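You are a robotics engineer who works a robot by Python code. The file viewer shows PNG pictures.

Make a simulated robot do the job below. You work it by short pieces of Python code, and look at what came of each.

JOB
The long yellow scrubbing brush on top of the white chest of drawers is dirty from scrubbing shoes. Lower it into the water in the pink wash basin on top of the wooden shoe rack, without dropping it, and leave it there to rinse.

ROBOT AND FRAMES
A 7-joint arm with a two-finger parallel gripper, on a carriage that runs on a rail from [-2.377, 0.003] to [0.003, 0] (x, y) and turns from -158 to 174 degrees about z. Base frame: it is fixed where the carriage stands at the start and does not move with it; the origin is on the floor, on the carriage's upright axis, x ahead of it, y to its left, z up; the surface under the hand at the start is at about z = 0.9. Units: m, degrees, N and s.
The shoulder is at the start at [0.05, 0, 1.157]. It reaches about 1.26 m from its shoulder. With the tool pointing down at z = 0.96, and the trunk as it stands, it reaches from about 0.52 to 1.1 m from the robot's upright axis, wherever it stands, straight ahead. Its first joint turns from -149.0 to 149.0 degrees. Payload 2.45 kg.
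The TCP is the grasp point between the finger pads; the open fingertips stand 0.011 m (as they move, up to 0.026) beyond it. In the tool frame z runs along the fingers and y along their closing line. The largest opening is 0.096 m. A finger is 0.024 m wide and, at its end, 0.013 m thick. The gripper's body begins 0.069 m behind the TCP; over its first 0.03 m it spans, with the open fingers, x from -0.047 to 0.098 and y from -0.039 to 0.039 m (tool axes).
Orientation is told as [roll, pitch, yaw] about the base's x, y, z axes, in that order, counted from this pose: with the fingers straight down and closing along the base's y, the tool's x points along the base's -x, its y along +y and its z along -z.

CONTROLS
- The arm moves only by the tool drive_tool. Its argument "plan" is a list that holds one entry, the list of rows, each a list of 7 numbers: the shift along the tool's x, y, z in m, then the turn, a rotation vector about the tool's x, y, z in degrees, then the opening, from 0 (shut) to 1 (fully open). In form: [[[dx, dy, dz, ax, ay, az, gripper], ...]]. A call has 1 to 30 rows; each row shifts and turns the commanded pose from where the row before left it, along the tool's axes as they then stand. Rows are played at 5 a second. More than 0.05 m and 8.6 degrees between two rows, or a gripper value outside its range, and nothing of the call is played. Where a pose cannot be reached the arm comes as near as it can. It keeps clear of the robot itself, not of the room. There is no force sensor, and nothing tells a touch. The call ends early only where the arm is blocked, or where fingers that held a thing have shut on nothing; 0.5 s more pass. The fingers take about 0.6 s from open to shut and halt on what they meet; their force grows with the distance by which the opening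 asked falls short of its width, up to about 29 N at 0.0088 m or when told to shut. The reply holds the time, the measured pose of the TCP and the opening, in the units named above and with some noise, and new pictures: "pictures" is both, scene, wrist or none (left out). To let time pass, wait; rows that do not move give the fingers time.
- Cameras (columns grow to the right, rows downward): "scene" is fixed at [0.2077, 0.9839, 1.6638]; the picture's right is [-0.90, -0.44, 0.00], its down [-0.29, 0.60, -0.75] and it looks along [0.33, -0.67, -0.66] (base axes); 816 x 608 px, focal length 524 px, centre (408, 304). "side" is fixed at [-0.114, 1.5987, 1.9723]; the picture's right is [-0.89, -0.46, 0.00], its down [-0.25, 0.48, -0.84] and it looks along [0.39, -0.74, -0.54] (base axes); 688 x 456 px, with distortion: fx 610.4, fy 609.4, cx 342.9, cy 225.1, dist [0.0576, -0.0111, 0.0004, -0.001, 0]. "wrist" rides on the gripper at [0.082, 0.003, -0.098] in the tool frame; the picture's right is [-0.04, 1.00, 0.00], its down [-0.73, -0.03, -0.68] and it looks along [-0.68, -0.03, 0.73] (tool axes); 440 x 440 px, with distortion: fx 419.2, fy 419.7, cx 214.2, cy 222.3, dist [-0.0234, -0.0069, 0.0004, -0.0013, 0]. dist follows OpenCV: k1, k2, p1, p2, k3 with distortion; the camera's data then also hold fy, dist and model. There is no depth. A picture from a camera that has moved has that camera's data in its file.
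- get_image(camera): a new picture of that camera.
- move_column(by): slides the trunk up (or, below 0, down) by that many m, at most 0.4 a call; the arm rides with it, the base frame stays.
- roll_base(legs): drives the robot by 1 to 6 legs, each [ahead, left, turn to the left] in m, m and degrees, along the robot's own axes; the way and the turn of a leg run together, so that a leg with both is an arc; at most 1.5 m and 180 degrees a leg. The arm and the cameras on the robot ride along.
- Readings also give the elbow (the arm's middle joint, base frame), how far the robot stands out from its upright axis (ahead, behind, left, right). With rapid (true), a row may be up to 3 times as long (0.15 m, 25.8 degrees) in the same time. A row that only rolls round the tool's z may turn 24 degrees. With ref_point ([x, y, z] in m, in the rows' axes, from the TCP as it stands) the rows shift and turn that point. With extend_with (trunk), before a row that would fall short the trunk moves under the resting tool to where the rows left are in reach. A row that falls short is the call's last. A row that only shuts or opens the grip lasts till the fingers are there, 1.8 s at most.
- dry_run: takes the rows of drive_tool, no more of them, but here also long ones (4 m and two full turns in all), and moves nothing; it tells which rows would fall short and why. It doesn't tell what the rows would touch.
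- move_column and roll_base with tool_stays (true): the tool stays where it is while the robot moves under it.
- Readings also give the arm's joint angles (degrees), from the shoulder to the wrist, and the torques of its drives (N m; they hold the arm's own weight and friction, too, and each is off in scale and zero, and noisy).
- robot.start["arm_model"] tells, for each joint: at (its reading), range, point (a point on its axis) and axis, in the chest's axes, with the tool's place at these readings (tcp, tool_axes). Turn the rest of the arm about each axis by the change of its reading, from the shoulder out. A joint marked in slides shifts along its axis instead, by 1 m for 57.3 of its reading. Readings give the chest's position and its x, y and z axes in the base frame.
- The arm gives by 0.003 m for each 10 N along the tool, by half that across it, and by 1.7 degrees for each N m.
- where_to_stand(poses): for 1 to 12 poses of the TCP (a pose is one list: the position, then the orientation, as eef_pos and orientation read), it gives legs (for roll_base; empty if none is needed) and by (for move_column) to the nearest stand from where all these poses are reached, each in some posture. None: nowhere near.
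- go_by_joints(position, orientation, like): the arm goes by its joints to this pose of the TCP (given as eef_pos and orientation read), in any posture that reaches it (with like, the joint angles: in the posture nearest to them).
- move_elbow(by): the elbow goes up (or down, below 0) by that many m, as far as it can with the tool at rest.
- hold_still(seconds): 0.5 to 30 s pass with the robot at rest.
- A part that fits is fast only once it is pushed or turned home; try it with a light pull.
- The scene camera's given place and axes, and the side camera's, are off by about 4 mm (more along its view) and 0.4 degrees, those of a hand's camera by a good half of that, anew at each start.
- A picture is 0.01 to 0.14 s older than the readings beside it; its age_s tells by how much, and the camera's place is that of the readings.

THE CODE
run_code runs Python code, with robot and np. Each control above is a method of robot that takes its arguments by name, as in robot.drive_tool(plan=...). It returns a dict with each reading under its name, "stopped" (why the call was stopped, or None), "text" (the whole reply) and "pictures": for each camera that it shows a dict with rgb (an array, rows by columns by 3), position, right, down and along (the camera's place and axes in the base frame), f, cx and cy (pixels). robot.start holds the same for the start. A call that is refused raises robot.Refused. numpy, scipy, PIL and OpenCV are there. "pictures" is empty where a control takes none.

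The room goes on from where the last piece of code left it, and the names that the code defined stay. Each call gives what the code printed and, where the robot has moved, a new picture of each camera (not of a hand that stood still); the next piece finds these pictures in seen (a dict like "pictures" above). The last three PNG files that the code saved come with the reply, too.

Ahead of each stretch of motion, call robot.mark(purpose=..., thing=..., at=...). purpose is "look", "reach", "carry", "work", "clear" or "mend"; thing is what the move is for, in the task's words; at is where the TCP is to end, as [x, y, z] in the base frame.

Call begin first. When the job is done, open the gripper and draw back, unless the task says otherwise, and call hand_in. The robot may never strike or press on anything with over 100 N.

Request:
begin()

```text
The code runs in /workdir/runs/start0.
clock: 0.0
eef_pos: [0.6259, 0.0526, 0.9995]
orientation: [-0.1, 0.0, 0.0]
opening: 0.0958
joint angles: [-5.1, 95.8, 4.8, 2.2, 0.0, -95.8, 5.1]
joint torques: [-0.08, 20.63, 4.45, 3.76, -0.19, -0.25, -0.1]
elbow: [0.527, 0.0408, 1.2045]
trunk travel left (down, up): [-0.662, 0.048]
robot x, y, heading: [0.0018, -0.002, -0.1]
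stands out: [0.674, 2.587, 0.32, 0.218]
chest position: [0.0003, 0.0008, 1.1567]
chest axes: [[1.0, 0.0, 0.0], [0.0, 1.0, 0.0], [0.0, 0.0, 1.0]]
at 0 s; pictures: scene, wrist, side
```

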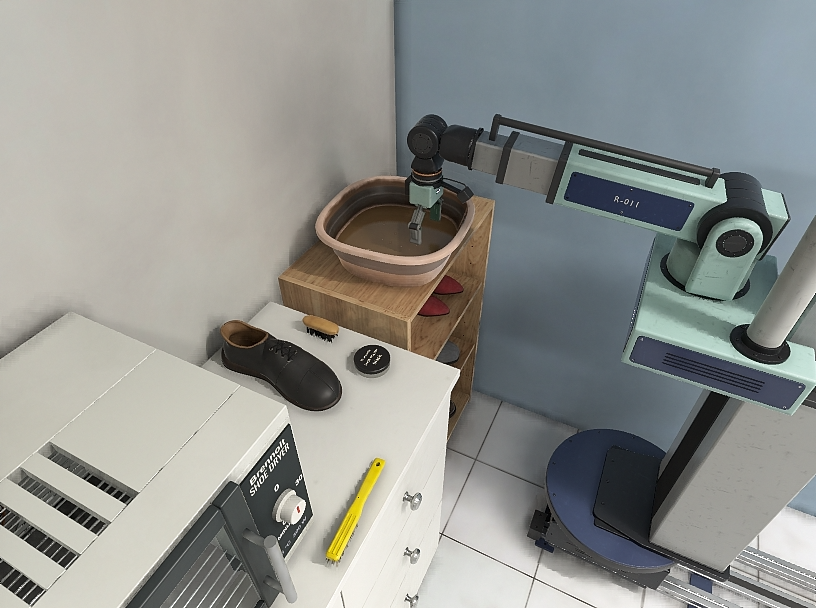

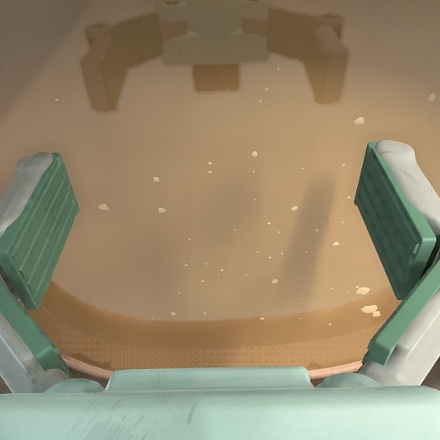

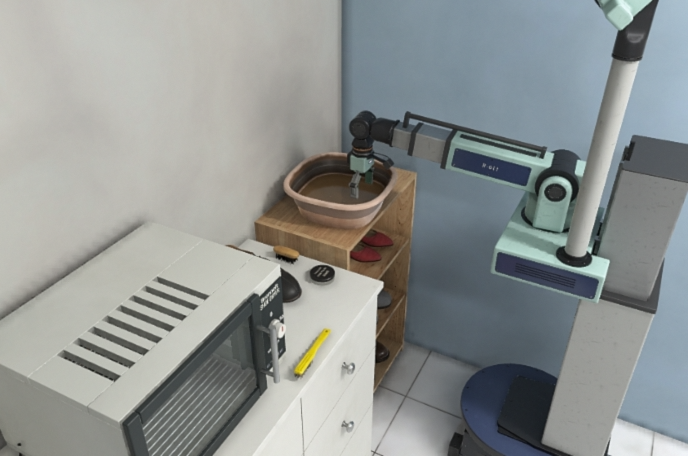

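```python
import json
from PIL import Image
s=robot.start
for k,v in s.items():
    if k!='pictures': print(k, v)
for c,p in s['pictures'].items():
    print(c,{k:v for k,v in p.items() if k!='rgb'})
def crop(p,box,sc,name):
    im=Image.fromarray(np.asarray(p['rgb']).astype(np.uint8)).crop(box)
    im=im.resize((im.width*sc,im.height*sc),Image.BICUBIC); im.save(name)
P=s['pictures']
crop(P['scene'],(290,430,450,590),6,'a.png')
crop(P['side'],(260,300,380,400),8,'b.png')
crop(P['scene'],(270,130,510,330),4,'c.png')
```

```text
stopped None
text clock: 0.0
eef_pos: [0.6259, 0.0526, 0.9995]
orientation: [-0.1, 0.0, 0.0]
opening: 0.0958
joint angles: [-5.1, 95.8, 4.8, 2.2, 0.0, -95.8, 5.1]
joint torques: [-0.08, 20.63, 4.45, 3.76, -0.19, -0.25, -0.1]
elbow: [0.527, 0.0408, 1.2045]
trunk travel left (down, up): [-0.662, 0.048]
robot x, y, heading: [0.0018, -0.002, -0.1]
stands out: [0.674, 2.587, 0.32, 0.218]
chest position: [0.0003, 0.0008, 1.1567]
chest axes: [[1.0, 0.0, 0.0], [0.0, 1.0, 0.0], [0.0, 0.0, 1.0]]
clock 0.0
eef_pos [0.6259, 0.0526, 0.9995]
orientation [-0.1, 0.0, 0.0]
opening 0.0958
joint angles [-5.1, 95.8, 4.8, 2.2, 0.0, -95.8, 5.1]
joint torques [-0.08, 20.63, 4.45, 3.76, -0.19, -0.25, -0.1]
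elbow [0.527, 0.0408, 1.2045]
trunk travel left (down, up) [-0.662, 0.048]
robot x, y, heading [0.0018, -0.002, -0.1]
stands out [0.674, 2.587, 0.32, 0.218]
chest position [0.0003, 0.0008, 1.1567]
chest axes [[1.0, 0.0, 0.0], [0.0, 1.0, 0.0], [0.0, 0.0, 1.0]]
arm_model {'at': [-5.14, 95.83, 4.8, 2.21, -0.01, -95.83, 5.13], 'range': [[-147.0, 147.0], [38.0, 138.0], [0.0, 17.0], [0.0, 17.0], [-164.0, 164.0], [-115.0, 115.0], [-172.0, 172.0]], 'point': [[0.05, 0.0, -0.13], [0.05, 0.0, 0.0], [0.4699, 0.0377, 0.0431], [0.5279, 0.043, 0.049], [0.5279, 0.043, 0.049], [0.6269, 0.0519, 0.0592], [0.6269, 0.0519, -0.0058]], 'axis': [[0.0, 0.0, -1.0], [0.0895, -0.996, 0.0], [0.9908, 0.0891, 0.1016], [0.9908, 0.0891, 0.1016], [0.9908, 0.0891, 0.1016], [0.0895, -0.996, 0.0001], [0.0, -0.0001, -1.0]], 'slides': [False, False, True, True, False, False, False], 'tcp': [0.6269, 0.0518, -0.1574], 'tool_axes': [[-1.0, 0.0, 0.0], [0.0, 1.0, -0.0001], [0.0, -0.0001, -1.0]]}
scene {'position': array([0.2077, 0.9839, 1.6638]), 'right': array([-0.8988, -0.4384,  0.    ]), 'down': array([-0.2906,  0.5957, -0.7488]), 'along': array([ 0.3282, -0.673 , -0.6628]), 'f': 523.8, 'cx': 408.0, 'cy': 304.0, 'age_s': 0.034}
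wrist {'position': array([0.5452, 0.0549, 1.0974]), 'right': array([3.930e-02, 9.992e-01, 3.000e-04]), 'down': array([ 0.7334, -0.029 ,  0.6792]), 'along': array([ 0.6787, -0.0265, -0.734 ]), 'f': 419.2, 'cx': 214.2, 'cy': 222.3, 'fy': 419.7, 'dist': array([-0.0234, -0.0069,  0.0004, -0.0013,  0.    ]), 'model': 'radial', 'age_s': 0.041}
side {'position': array([-0.114 ,  1.5987,  1.9723]), 'right': array([-0.8865, -0.4628,  0.    ]), 'down': array([-0.2512,  0.4811, -0.8399]), 'along': array([ 0.3887, -0.7445, -0.5427]), 'f': 610.4, 'cx': 342.9, 'cy': 225.1, 'fy': 609.4, 'dist': array([ 0.0576, -0.0111,  0.0004, -0.001 ,  0.    ]), 'model': 'radial', 'age_s': 0.035}
at 0 s; pictures: a.png, b.png, c.png
```

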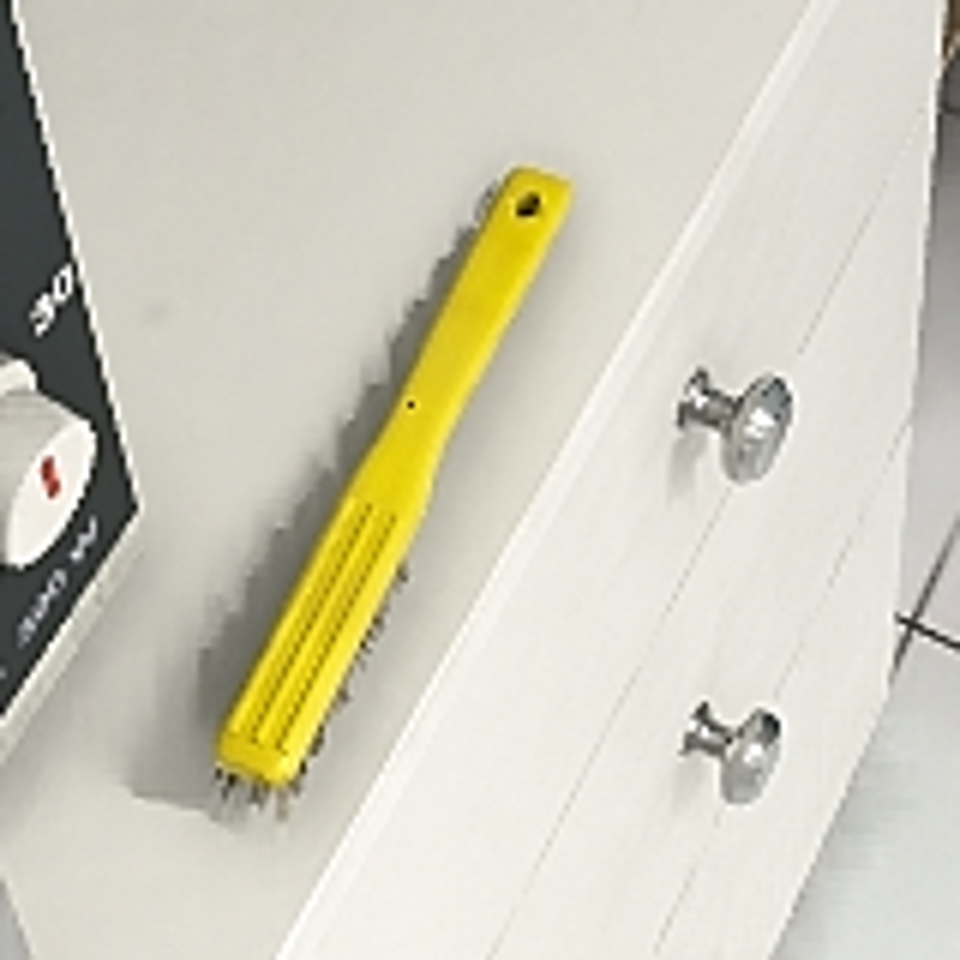

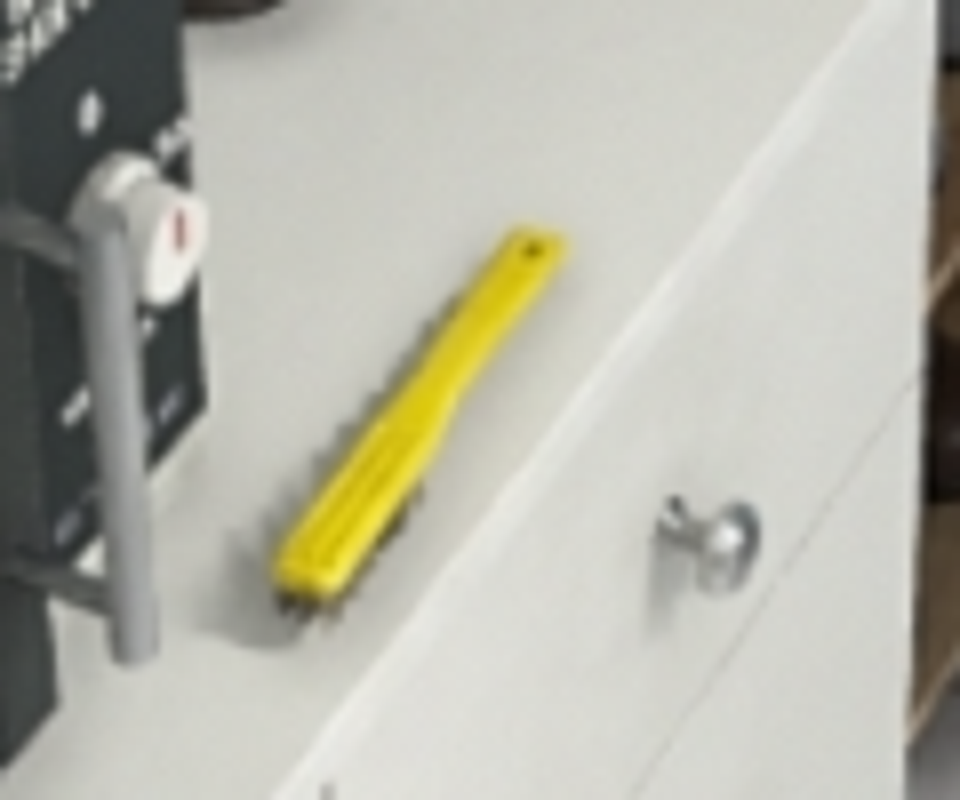

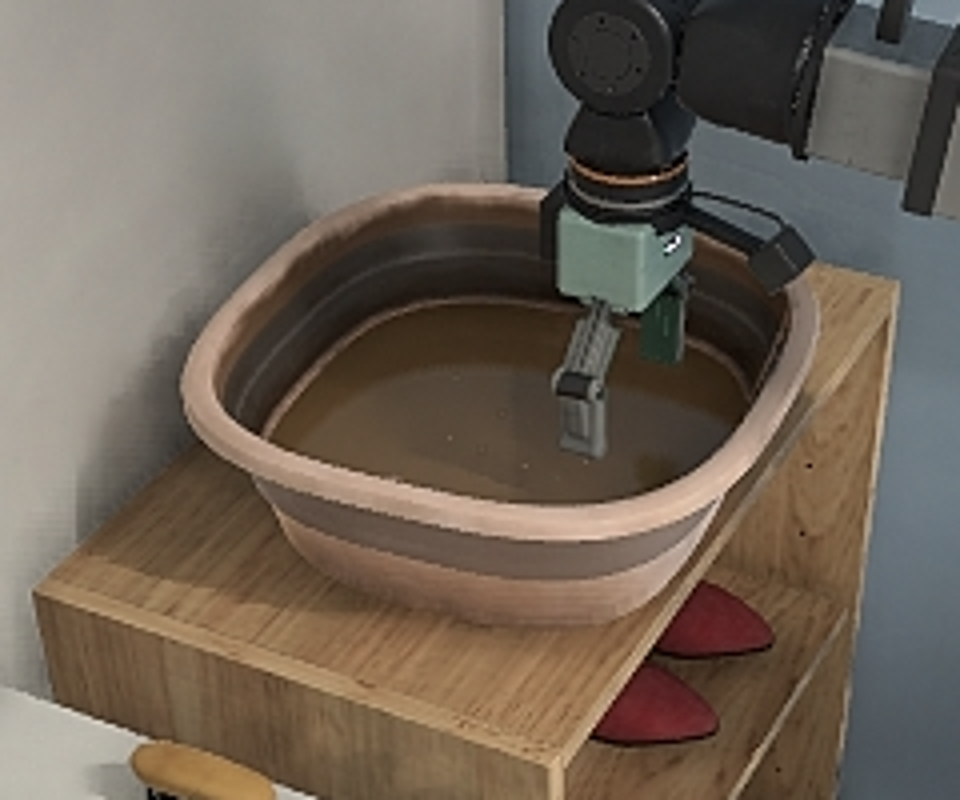

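```python
import cv2
def Kd(p):
    K=np.array([[p['f'],0,p['cx']],[0,p.get('fy',p['f']),p['cy']],[0,0,1.]])
    d=np.array(p.get('dist',np.zeros(5)),float)
    return K,d
def Rm(p): return np.array([p['right'],p['down'],p['along']],float)
def ray(p,uv):
    K,d=Kd(p)
    n=cv2.undistortPoints(np.array([[uv]],float),K,d)[0,0]
    v=Rm(p).T@np.array([n[0],n[1],1]); return np.array(p['position'],float),v/np.linalg.norm(v)
def proj(p,X):
    K,d=Kd(p); X=np.atleast_2d(np.array(X,float))
    c=(X-p['position'])@Rm(p).T
    return cv2.projectPoints(c,np.zeros(3),np.zeros(3),K,d)[0][:,0]
def onz(p,uv,z):
    o,v=ray(p,uv); return o+v*(z-o[2])/v[2]
def tri(obs):
    A=np.zeros((3,3));b=np.zeros(3);rs=[ray(p,uv) for p,uv in obs]
    for o,v in rs:
        M=np.eye(3)-np.outer(v,v);A+=M;b+=M@o
    X=np.linalg.solve(A,b)
    return X.round(4),[round(float(np.linalg.norm(np.cross(X-o,v))),4) for o,v in rs]
S,D,W0=P['scene'],P['side'],P['wrist']
def px(box,sc,u,v): return (box[0]+(u+0.5)/sc-0.5,box[1]+(v+0.5)/sc-0.5)
a=lambda u,v:px((290,430),6,u,v)
b=lambda u,v:px((260,300),8,u,v)
for n,ua,ub in [('hole',a(528,205),b(532,249)),('headL',a(220,745),b(277,570)),('headR',a(290,770),b(332,586)),('knob1',a(765,428),b(732,547)),('dial',a(51,478),b(181,230))]:
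    print(n,tri([(S,ua),(D,ub)]))
crop(S,(190,270,480,450),4,'a.png')
crop(D,(210,200,430,330),5,'b.png')
crop(D,(250,120,430,260),6,'c.png')
```

```text
hole (array([0.4609, 0.5845, 0.8977]), [0.0027, 0.0027])
headL (array([0.4555, 0.7472, 0.9071]), [0.0032, 0.0032])
headR (array([0.4378, 0.745 , 0.9072]), [0.0034, 0.0034])
knob1 (array([0.4059, 0.5476, 0.7578]), [0.0036, 0.0036])
dial (array([0.4734, 0.7583, 1.0408]), [0.0032, 0.0032])
at 0 s; pictures: a.png, b.png, c.png
```

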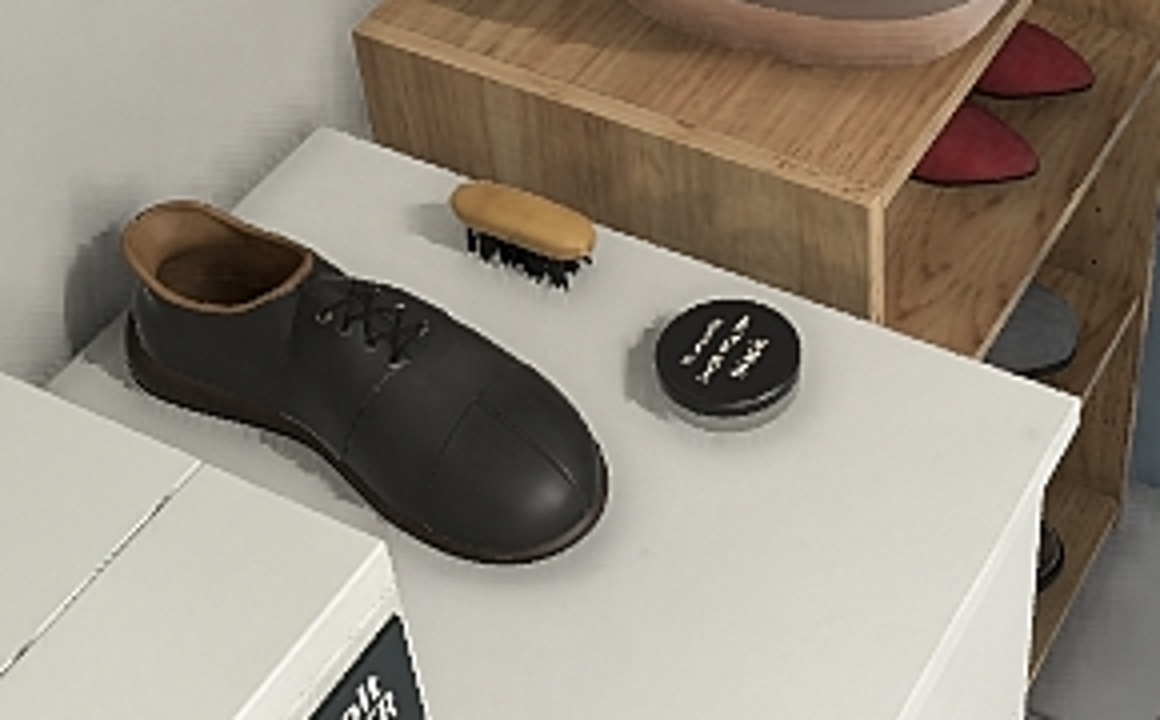

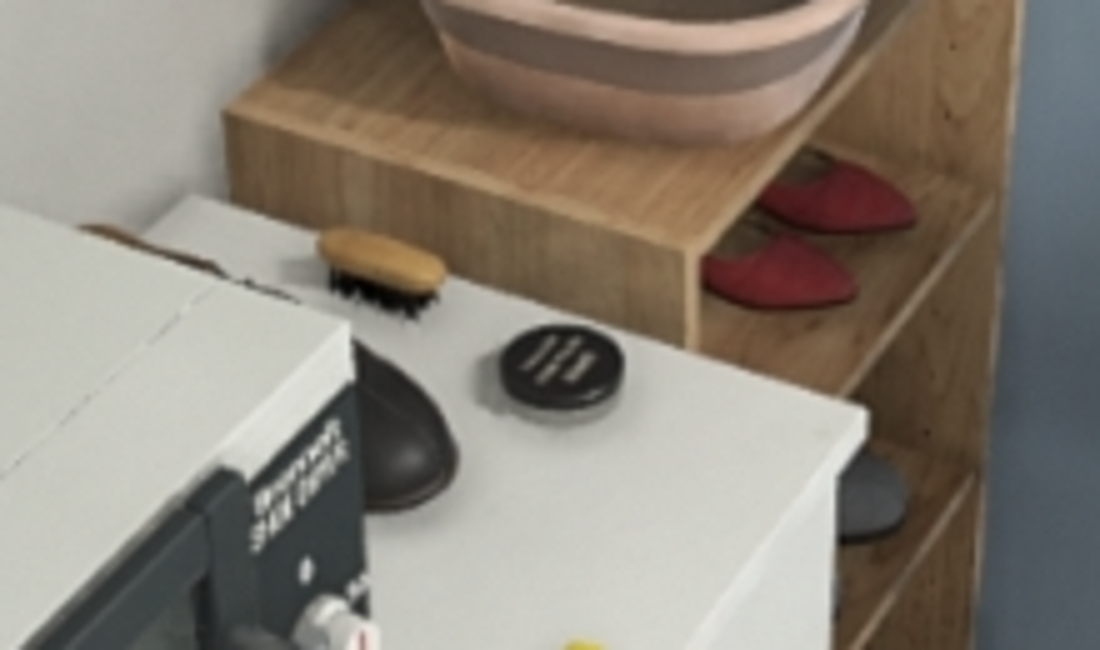

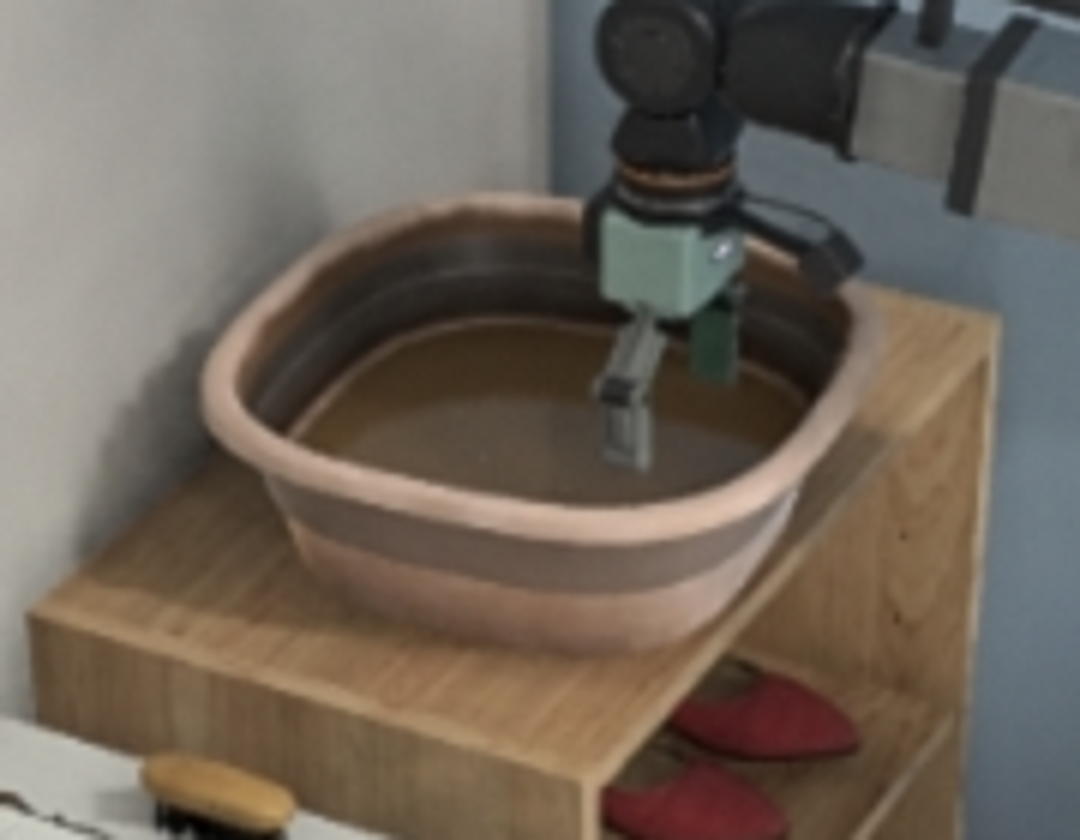

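```python
a2=lambda u,v:px((190,270),4,u,v)
b2=lambda u,v:px((210,200),5,u,v)
c1=lambda u,v:px((270,130),4,u,v)
c2=lambda u,v:px((250,120),6,u,v)
pairs=[('chestFR',a2(1079,400),b2(866,408)),('chestBR',a2(324,127),b2(192,195)),('rackNL',a2(353,32),b2(223,110)),('rackNR',a2(878,205),b2(692,254)),
('rackFR',c1(899,282),c2(1000,317)),('dryerTop',a2(386,543),b2(349,323)),('polish',a2(728,352),b2(562,363)),
('fingerNear',c1(583,455),c2(627,469)),('fingerFar',c1(660,362),c2(712,380)),('logo',c1(672,243),c2(722,249)),('wristjoint',c1(606,52),c2(650,48)),
('rimL',c1(182,385),c2(200,390)),('hole1',c1(810,466),c2(908,470)),('hole2',c1(803,533),c2(903,536))]
for n,ua,ub in pairs: print(n,tri([(S,ua),(D,ub)]))
print(proj(S,s['eef_pos']),proj(D,s['eef_pos']))
crop(S,(200,400,400,608),5,'a.png')
crop(D,(220,250,360,400),7,'b.png')
crop(W0,(0,0,440,440),2,'c.png')
```

```text
chestFR (array([0.4114, 0.3474, 0.9115]), [0.0016, 0.0016])
chestBR (array([0.8875, 0.3166, 0.8824]), [0.0073, 0.0073])
rackNL (array([0.8856, 0.2796, 0.9258]), [0.0072, 0.0072])
rackNR (array([0.5421, 0.3017, 0.9457]), [0.0038, 0.0038])
rackFR (array([ 0.5154, -0.1396,  0.998 ]), [0.0031, 0.0031])
dryerTop (array([0.5041, 0.7074, 1.1731]), [0.0038, 0.0038])
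polish (array([0.5736, 0.4013, 0.9213]), [0.0038, 0.0038])
fingerNear (array([0.5649, 0.2235, 1.0769]), [0.0022, 0.0022])
fingerFar (array([0.5472, 0.1699, 1.1042]), [0.0008, 0.0008])
logo (array([0.5156, 0.2342, 1.211 ]), [0.0009, 0.0009])
wristjoint (array([0.4376, 0.4746, 1.4155]), [0.005, 0.005])
rimL (array([0.8146, 0.2103, 1.044 ]), [0.0073, 0.0073])
hole1 (array([0.4699, 0.1251, 1.0444]), [0.0105, 0.0105])
hole2 (array([0.4581, 0.1595, 1.0282]), [0.0113, 0.0113])
[[422.09354933 226.20024358]] [[361.40296543 190.19312559]]
at 0 s; pictures: a.png, b.png, c.png
```

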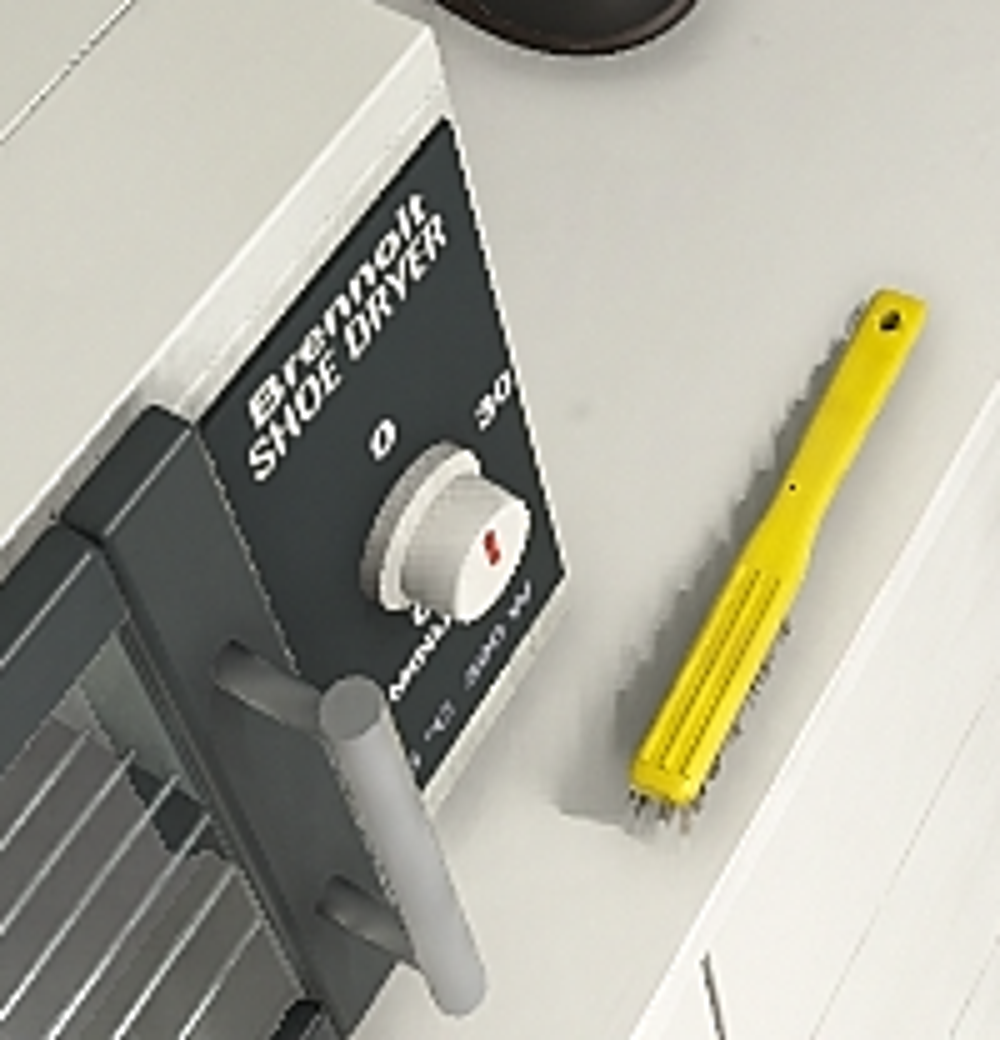

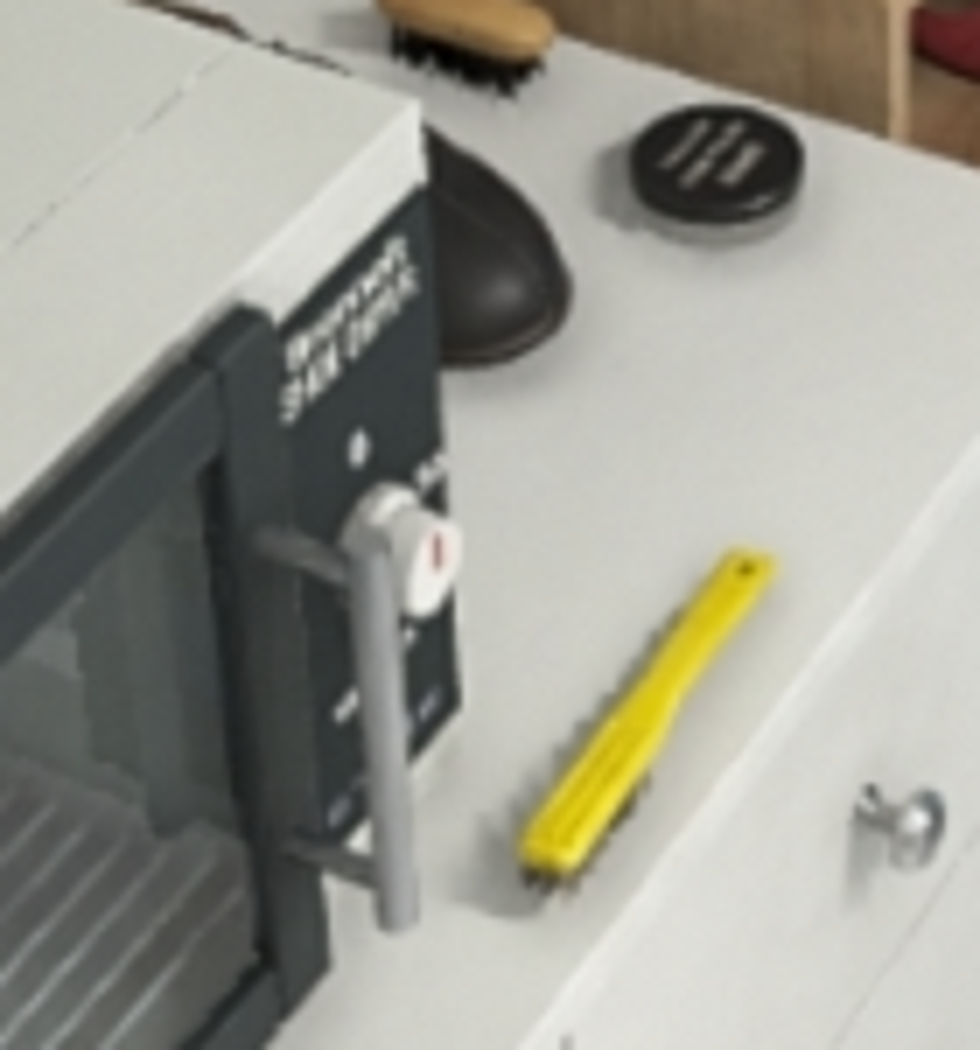

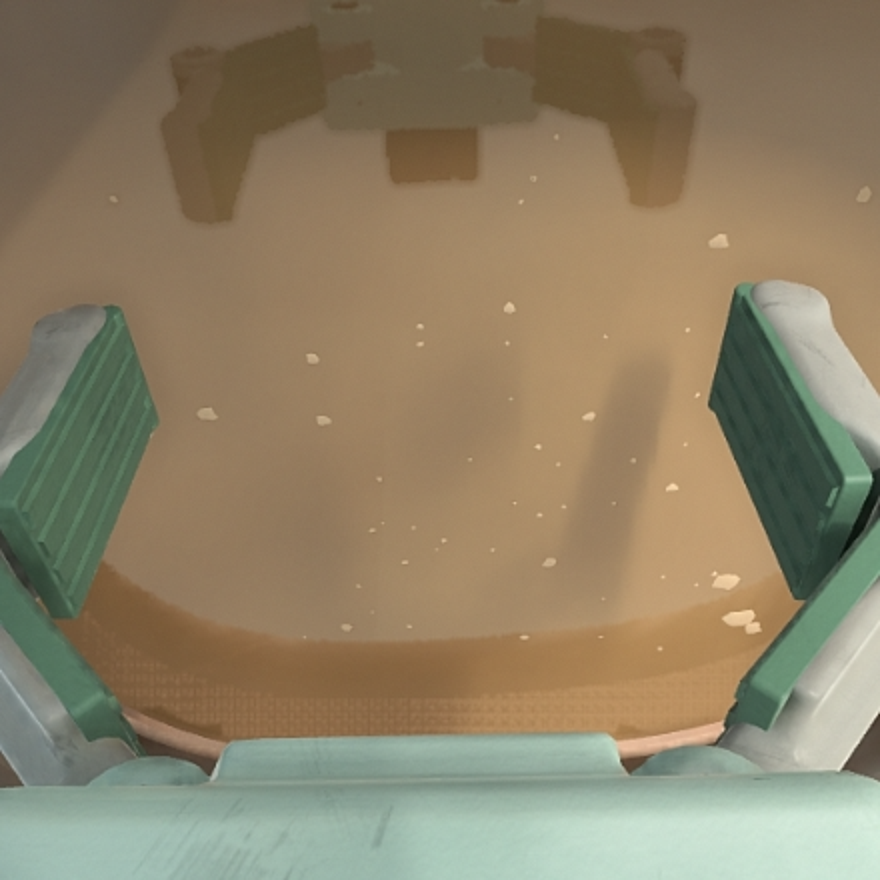

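```python
crop(S,(400,370,640,608),4,'a.png')
crop(D,(350,320,520,456),6,'b.png')
crop(S,(390,100,490,260),7,'c.png')
```

```text
at 0 s; pictures: a.png, b.png, c.png
```

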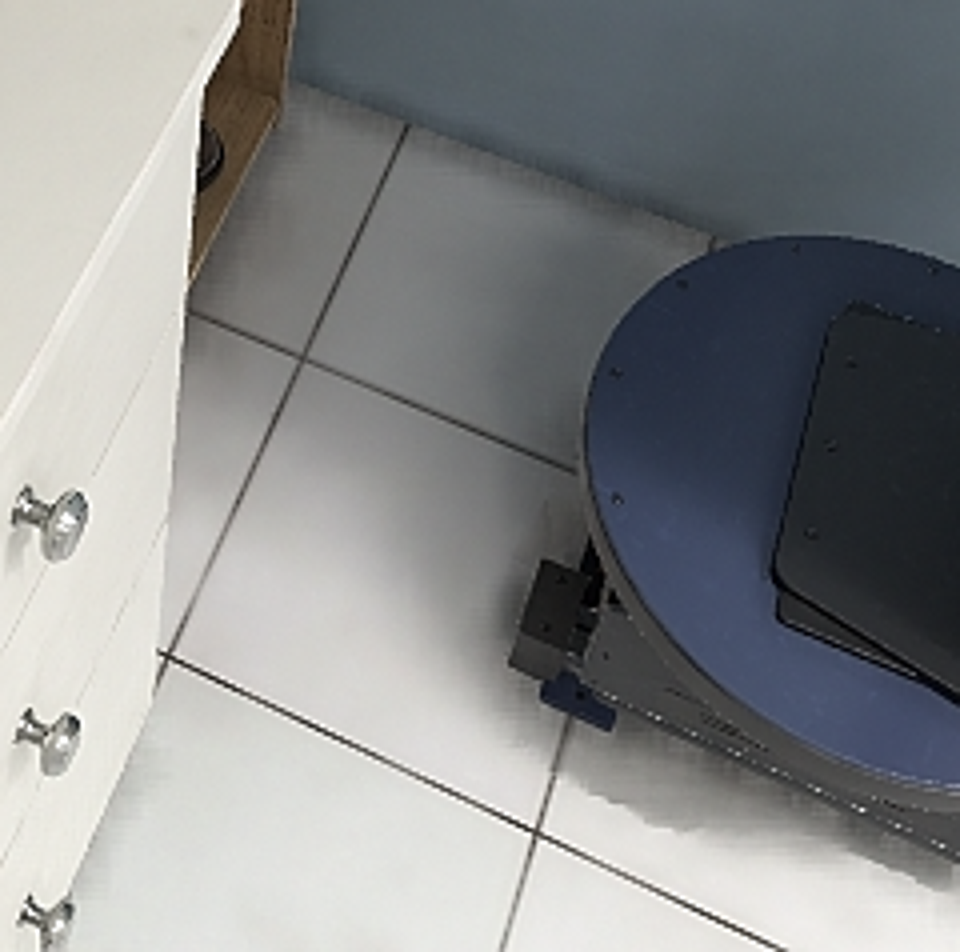

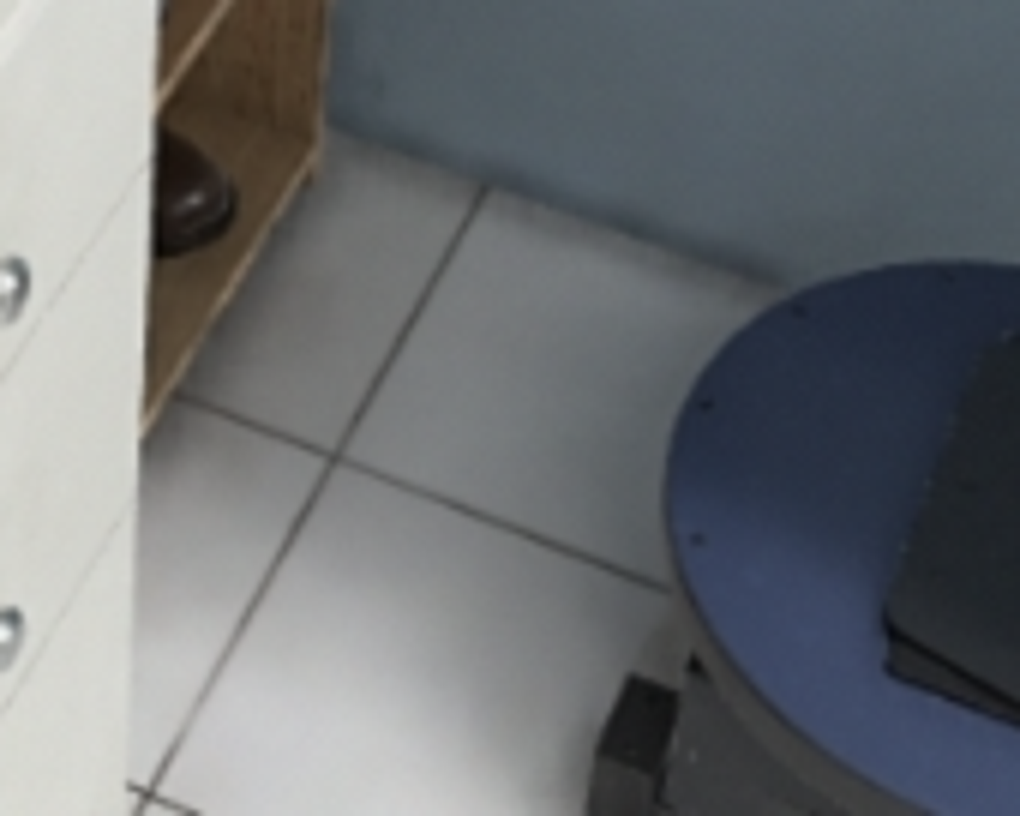

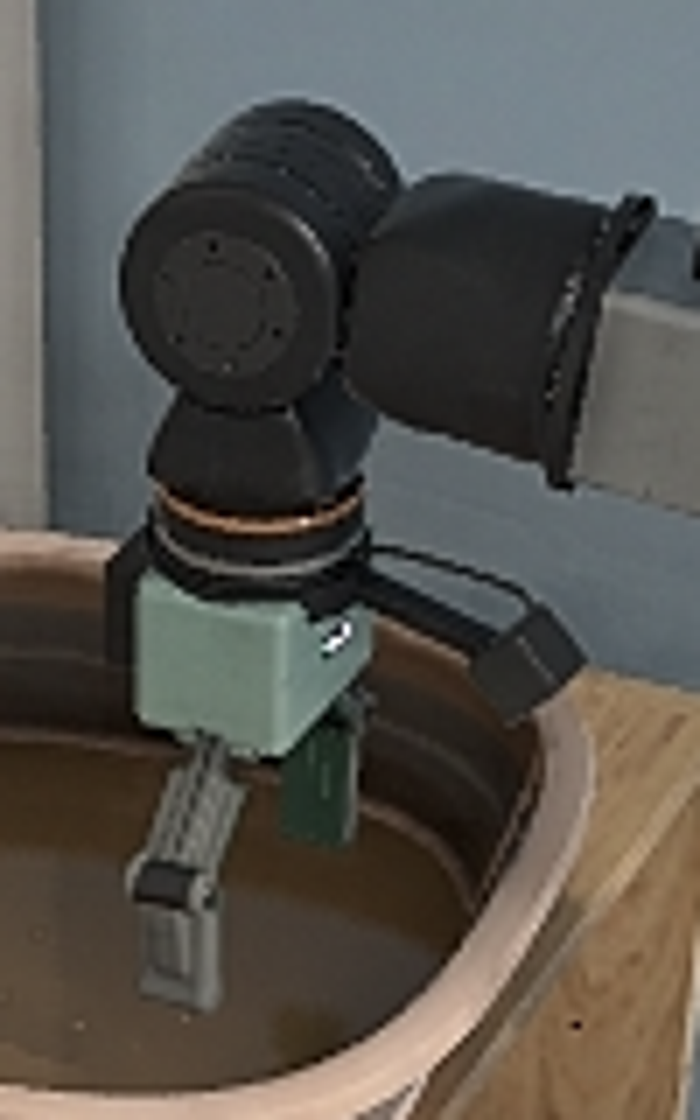

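```python
from scipy.optimize import least_squares
from scipy.spatial.transform import Rotation as Rot
f1=lambda u,v:px((400,370),4,u,v)
f2=lambda u,v:px((350,320),6,u,v)
g1=lambda u,v:px((200,400),5,u,v)
g2=lambda u,v:px((220,250),7,u,v)
h1=lambda u,v:px((390,100),7,u,v)
pts={n:(ua,ub) for n,ua,ub in pairs if n not in('hole1','hole2','rimL')}
pts.update({'hole':(a(528,205),b(532,249)),'headL':(a(220,745),b(277,570)),'knob1':(a(765,428),b(732,547)),'dial':(a(51,478),b(181,230)),
 't1':(f1(304,360),f2(334,458)),'t2':(f1(170,657),f2(149,794)),'t3':(f1(408,125),f2(487,187)),
 's1':(f1(617,498),f2(697,539)),'s2':(f1(616,372),f2(705,404)),'s3':(f1(682,285),f2(798,310)),
 'dryerBot':(g1(566,572),g2(461,710)),'dryerP':(g1(449,118),g2(425,187)),'groove':(a(380,508),b(410,430)),'handleTop':(g1(352,707),g2(369,545))})
pts['wristjoint']=(h1(221,305),c2(650,48))
names=list(pts)
def adj(p,x):
    q=dict(p);R=Rot.from_rotvec(x[3:6]).as_matrix()
    q['position']=p['position']+x[:3]
    for k in('right','down','along'): q[k]=R@p[k]
    return q
X0=np.array([tri([(S,pts[n][0]),(D,pts[n][1])])[0] for n in names])
T0=np.array(s['eef_pos'])
def res(x):
    S_=adj(S,x[:6]);D_=adj(D,x[6:12]);X=x[12:].reshape(-1,3);Q=dict(zip(names,X))
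    r=[]
    r+=list((proj(S_,X)-np.array([pts[n][0] for n in names])).ravel()/0.5)
    r+=list((proj(D_,X)-np.array([pts[n][1] for n in names])).ravel()/0.5)
    for i in(0,6): r+=list(x[i:i+3]/0.004)+list(x[i+3:i+6]/np.radians(0.3))
    for n in('t1','t2','t3'): r.append(Q[n][2]/0.001)
    r.append((Q['chestFR'][2]-Q['chestBR'][2])/0.001)
    r.append((Q['rackNL'][2]-Q['rackNR'][2])/0.001);r.append((Q['rackFR'][2]-Q['rackNR'][2])/0.001)
    r+=list((Q['fingerFar']-(T0+[0.0005,-0.048,-0.011]))/0.002)
    r+=list((Q['fingerNear']-(T0+[0.0005,0.059,-0.010]))/0.003)
    w=Q['wristjoint']-np.array([0.6269,0.0527,1.2159]);r+=[w[2]/0.002,(w@[0.996,0.0895,0])/0.002,(w[1]-0.05)/0.02]
    r+=list((Q['dryerBot']-Q['dryerP'])[:2]/0.001)
    return np.array(r)
sol=least_squares(res,np.r_[np.zeros(12),X0.ravel()],loss='soft_l1')
x=sol.x;print(sol.cost,x[:3],np.degrees(x[3:6]),x[6:9],np.degrees(x[9:12]))
cov=np.linalg.inv(sol.jac.T@sol.jac);sd=np.sqrt(np.diag(cov))[12:].reshape(-1,3)
for n,X,e in zip(names,x[12:].reshape(-1,3),sd): print(n,X.round(4),e.round(4))
xS,xD=x[:6].copy(),x[6:12].copy()
S2,D2=adj(S,xS),adj(D,xD)
print(res(x).round(1))
```

```text
6.187492374486817 [ 0.00045672  0.00053199 -0.00051056] [ 0.07834261 -0.25253063  0.32763987] [ 0.00080178  0.00083609 -0.0011716 ] [0.28025156 0.15099051 0.02068551]
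chestFR [0.4322 0.3046 0.8589] [0.0032 0.0074 0.0074]
chestBR [0.9077 0.3032 0.8588] [0.0068 0.0075 0.0074]
rackNL [0.9161 0.2539 0.892 ] [0.008  0.009  0.0084]
rackNR [0.5721 0.2525 0.8919] [0.0047 0.0089 0.0084]
rackFR [ 0.5753 -0.3071  0.8919] [0.0051 0.0146 0.0085]
dryerTop [0.516  0.6992 1.1543] [0.0044 0.0051 0.0061]
polish [0.5997 0.3678 0.876 ] [0.0052 0.0082 0.009 ]
fingerNear [0.6251 0.1113 0.9888] [0.002  0.0026 0.0022]
fingerFar [0.6261 0.0044 0.9885] [0.0016 0.0019 0.0017]
logo [0.611  0.0285 1.0835] [0.0161 0.0369 0.0219]
wristjoint [0.624  0.0906 1.2166] [0.002  0.005  0.0019]
hole [0.475  0.57   0.8664] [0.0036 0.0052 0.0069]
headL [0.4651 0.742  0.8848] [0.0035 0.0039 0.0061]
knob1 [0.4182 0.5315 0.7215] [0.0033 0.0051 0.0071]
dial [0.4831 0.7533 1.0217] [0.0036 0.004  0.0059]
t1 [ 0.4584 -0.0501  0.    ] [0.004  0.0043 0.001 ]
t2 [0.4584 0.2497 0.    ] [0.0043 0.0038 0.001 ]
t3 [ 0.4586 -0.3423 -0.    ] [0.0039 0.005  0.001 ]
s1 [0.1778 0.1041 0.2375] [0.0035 0.0079 0.0099]
s2 [0.205  0.0037 0.2389] [0.0035 0.0091 0.0108]
s3 [ 0.1776 -0.0955  0.2401] [0.0034 0.0101 0.0112]
dryerBot [0.5137 0.7031 0.8928] [0.0037 0.0042 0.0065]
dryerP [0.5138 0.7031 1.1244] [0.0036 0.0042 0.0049]
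groove [0.4617 0.6718 0.8815] [0.0035 0.0044 0.0064]
handleTop [0.4601 0.8216 1.0901] [0.0035 0.0036 0.0054]
[ 0.1 -0.2 -0.2  0.1  0.4 -0.2 -0.4  0.4  0.   0.  -0.2 -0.1  0.1  0.
  0.1  0.2 -0.1  0.  -0.1  0.  -0.2 -0.5  0.3  0.  -0.  -0.  -0.4  0.
 -0.  -0.  -0.2 -0.2 -0.1 -0.   0.4  0.2 -0.2  0.1 -0.3  0.1  0.2 -0.1
  0.  -0.1  0.1  0.2  0.5  0.   0.1  0.  -0.1  0.3  0.3 -0.2 -0.5  0.4
  0.6 -0.7 -0.  -0.1  0.4  0.2 -0.2 -0.  -0.4 -0.4 -0.  -0.   0.1 -0.1
  0.4  2.1 -0.5 -0.   0.   0.   0.7 -0.   0.   0.   0.2  0.2  0.1  0.
 -0.4 -0.2  0.2 -0.1  0.3 -0.2 -0.2  0.1 -0.1  0.1 -0.1 -0.2 -0.9 -0.1
 -0.1 -0.   0.1  0.1 -0.1  0.3 -0.8  1.1  0.2  0.2 -0.3  0.9  0.5  0.1
  0.   0.  -0.   0.   0.1 -0.  -0.1 -0.1  0.  -0.4 -0.1 -0.2  0.3  0.2
 -0.6 -0.   0.1]
at 0 s; pictures: none, as the robot has not moved
```

```python
w2=lambda u,v:px((0,0),2,u,v)
for n,uv,X in [('L far',w2(158,425),[.012,-.048,-.011]),('L near',w2(118,307),[-.012,-.048,-.011]),('R far',w2(709,404),[.012,.048,-.011]),('R near',w2(737,284),[-.012,.048,-.011])]:
    print(n,uv,proj(W0,T0+X))
for zw in(0.92,0.93,0.935,0.94,0.95):
    print(zw,[ (proj(W0,[T0[0]+dx,T0[1]+dy,2*zw-0.9885])[0]*2).round() for dx in(-.012,.012) for dy in(-.048,.048)])
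def ortho(p,z,xr,yr,res=0.0006):
    xs=np.arange(xr[1],xr[0],-res);ys=np.arange(yr[1],yr[0],-res)
    G=np.stack(np.meshgrid(xs,ys,indexing='ij'),-1).reshape(-1,2)
    uv=proj(p,np.c_[G,np.full(len(G),z)]).reshape(len(xs),len(ys),2).astype(np.float32)
    im=cv2.remap(np.asarray(p['rgb']).astype(np.uint8),uv[...,0],uv[...,1],cv2.INTER_CUBIC)
    for xx in np.arange(np.ceil(xr[0]/.05)*.05,xr[1],.05):
        i=int((xr[1]-xx)/res);cv2.line(im,(0,i),(im.shape[1],i),(0,255,255),1);cv2.putText(im,'%.2f'%xx,(2,i-2),0,.5,(255,0,0),1)
    for yy in np.arange(np.ceil(yr[0]/.05)*.05,yr[1],.05):
        j=int((yr[1]-yy)/res);cv2.line(im,(j,0),(j,im.shape[0]),(0,255,255),1);cv2.putText(im,'%.2f'%yy,(j+2,14),0,.5,(255,0,0),1)
    return im
Image.fromarray(ortho(S2,1.01,(0.48,0.98),(-0.3,0.3))).save('a.png')
Image.fromarray(ortho(S2,0.94,(0.48,0.98),(-0.3,0.3))).save('b.png')
Image.fromarray(ortho(S2,0.892,(0.48,0.98),(-0.3,0.3))).save('c.png')
```

```text
L far (78.75, 212.25) [[ 78.74669246 209.18317205]]
L near (58.75, 153.25) [[ 58.62728694 149.97258033]]
R far (354.25, 201.75) [[359.39200325 200.76288857]]
R near (368.25, 141.75) [[374.79015101 139.42521619]]
0.92 [array([255.,  25.]), array([606.,  10.]), array([269., 112.]), array([598.,  99.])]
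0.93 [array([243.,  48.]), array([618.,  33.]), array([259., 139.]), array([609., 126.])]
0.935 [array([236.,  62.]), array([625.,  46.]), array([253., 155.]), array([615., 141.])]
0.94 [array([229.,  76.]), array([633.,  60.]), array([247., 171.]), array([621., 157.])]
0.95 [array([213., 108.]), array([649.,  91.]), array([234., 208.]), array([636., 193.])]
at 0 s; pictures: a.png, b.png, c.png
```

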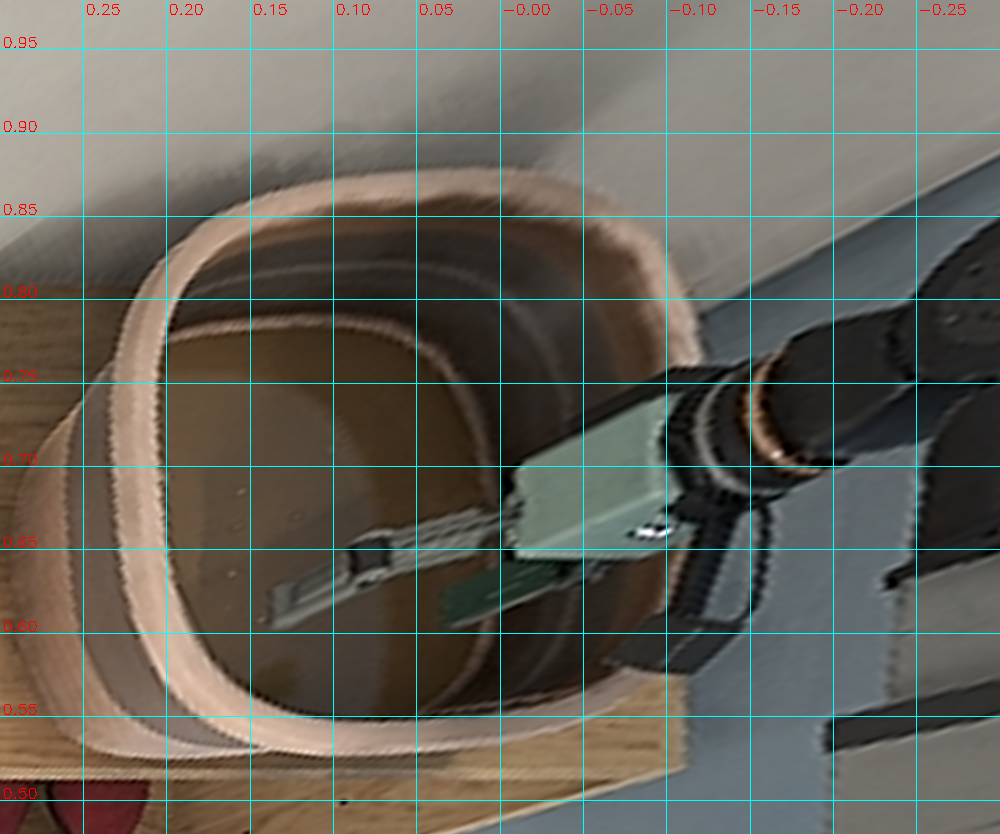

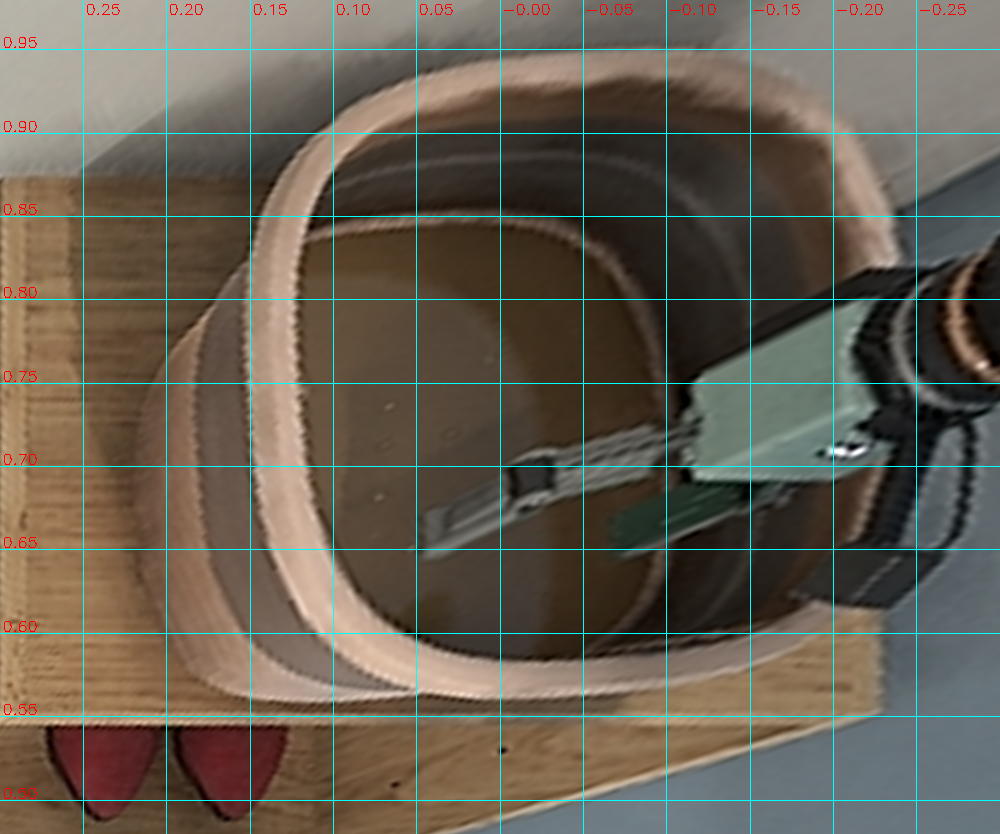

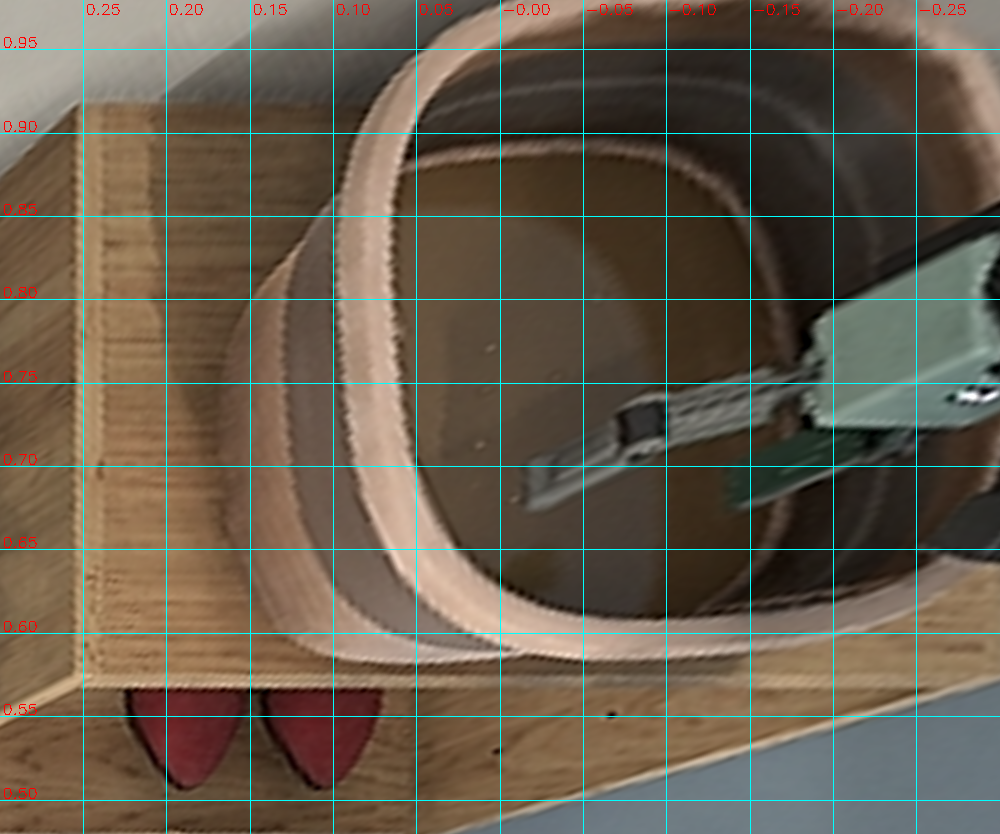

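```python
from scipy.interpolate import BSpline
R0=np.diag([-1.,1,-1])
def Rof(rpy): return Rot.from_euler('xyz',rpy,degrees=True).as_matrix()@R0
def rows_from(p,R,poses):
    rows=[];p=np.array(p,float)
    for q,Rq,g in poses:
        d=R.T@(q-p);rv=Rot.from_matrix(R.T@Rq).as_rotvec(degrees=True)
        rows.append([float(v) for v in(*d,*rv,g)]);p,R=np.array(q),Rq
    return rows
def curve(ctrl,n,ramp=(0.2,0.25)):
    ctrl=np.array(ctrl,float);k=min(3,len(ctrl)-1)
    t=np.r_[np.zeros(k),np.linspace(0,1,len(ctrl)-k+1),np.ones(k)]
    C=BSpline(t,ctrl,k)(np.linspace(0,1,2000));L=np.r_[0,np.cumsum(np.linalg.norm(np.diff(C,axis=0),axis=1))]
    u=(np.arange(n)+.5)/n;v=np.minimum(1,np.minimum(u/ramp[0],(1-u)/ramp[1]));f=np.cumsum(v)/v.sum()
    return np.stack([np.interp(f*L[-1],L,C[:,i]) for i in range(3)],1),f
def sm(u,a,b):
    u=np.clip((u-a)/(b-a),0,1);return u*u*(3-2*u)
for n,uv,z in [('hole',a(528,205),.8664),('neck',a(432,405),.877),('groove0',a(381,508),.8815),('groove1',a(265,743),.887),('tail',a(542,172),.866)]:
    print(n,onz(S2,uv,z).round(4))
p0=np.array([0.6264,0.0522,0.9994])
pre=np.array([0.474,0.565,0.97])
C,f=curve([p0,p0+[0,0,0.06],[0.615,0.11,1.09],[0.53,0.33,1.085],[0.482,0.49,1.03],pre],22)
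u=(np.arange(22)+1)/22
poses=[(c,Rof([0,0,96*sm(ui,0.1,0.98)]),1-0.45*sm(ui,0.4,0.85)) for c,ui in zip(C,u)]
rows=rows_from(p0,Rof([0,0,0]),poses)
for (c,_,g),r in zip(poses,rows): print(c.round(3),round(g,2),np.linalg.norm(r[:3]).round(3),np.linalg.norm(r[3:6]).round(1))
print(robot.dry_run(plan=[rows])['text'])
Image.fromarray(ortho(S2,0.877,(0.40,0.65),(0.5,0.8),0.0003)).save('a.png')
```

```text
hole [0.4751 0.5701 0.8664]
neck [0.4657 0.6395 0.877 ]
groove0 [0.4618 0.6719 0.8815]
groove1 [0.4548 0.7375 0.887 ]
tail [0.4768 0.5588 0.866 ]
[0.626 0.052 1.003] 1.0 0.004 0.0
[0.626 0.053 1.016] 1.0 0.012 0.0
[0.625 0.057 1.035] 1.0 0.02 0.5
[0.622 0.072 1.059] 1.0 0.028 1.9
[0.613 0.102 1.075] 1.0 0.035 3.1
[0.603 0.135 1.082] 1.0 0.036 4.2
[0.591 0.169 1.085] 1.0 0.036 5.1
[0.579 0.203 1.085] 1.0 0.036 5.9
[0.567 0.236 1.084] 1.0 0.036 6.5
[0.555 0.27  1.081] 0.98 0.036 7.0
[0.543 0.303 1.077] 0.94 0.036 7.3
[0.531 0.336 1.072] 0.89 0.036 7.4
[0.52  0.37  1.064] 0.83 0.036 7.4
[0.51  0.402 1.055] 0.76 0.036 7.2
[0.5   0.435 1.044] 0.69 0.036 6.9
[0.492 0.467 1.031] 0.63 0.036 6.4
[0.485 0.498 1.015] 0.59 0.036 5.7
[0.48  0.523 1.   ] 0.56 0.029 4.9
[0.477 0.542 0.987] 0.55 0.023 4.0
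[0.475 0.555 0.978] 0.55 0.016 2.8
[0.474 0.562 0.972] 0.55 0.01 1.5
[0.474 0.565 0.97 ] 0.55 0.003 0.2
every row is in reach
at 0 s; pictures: scene, wrist, side, a.png
```

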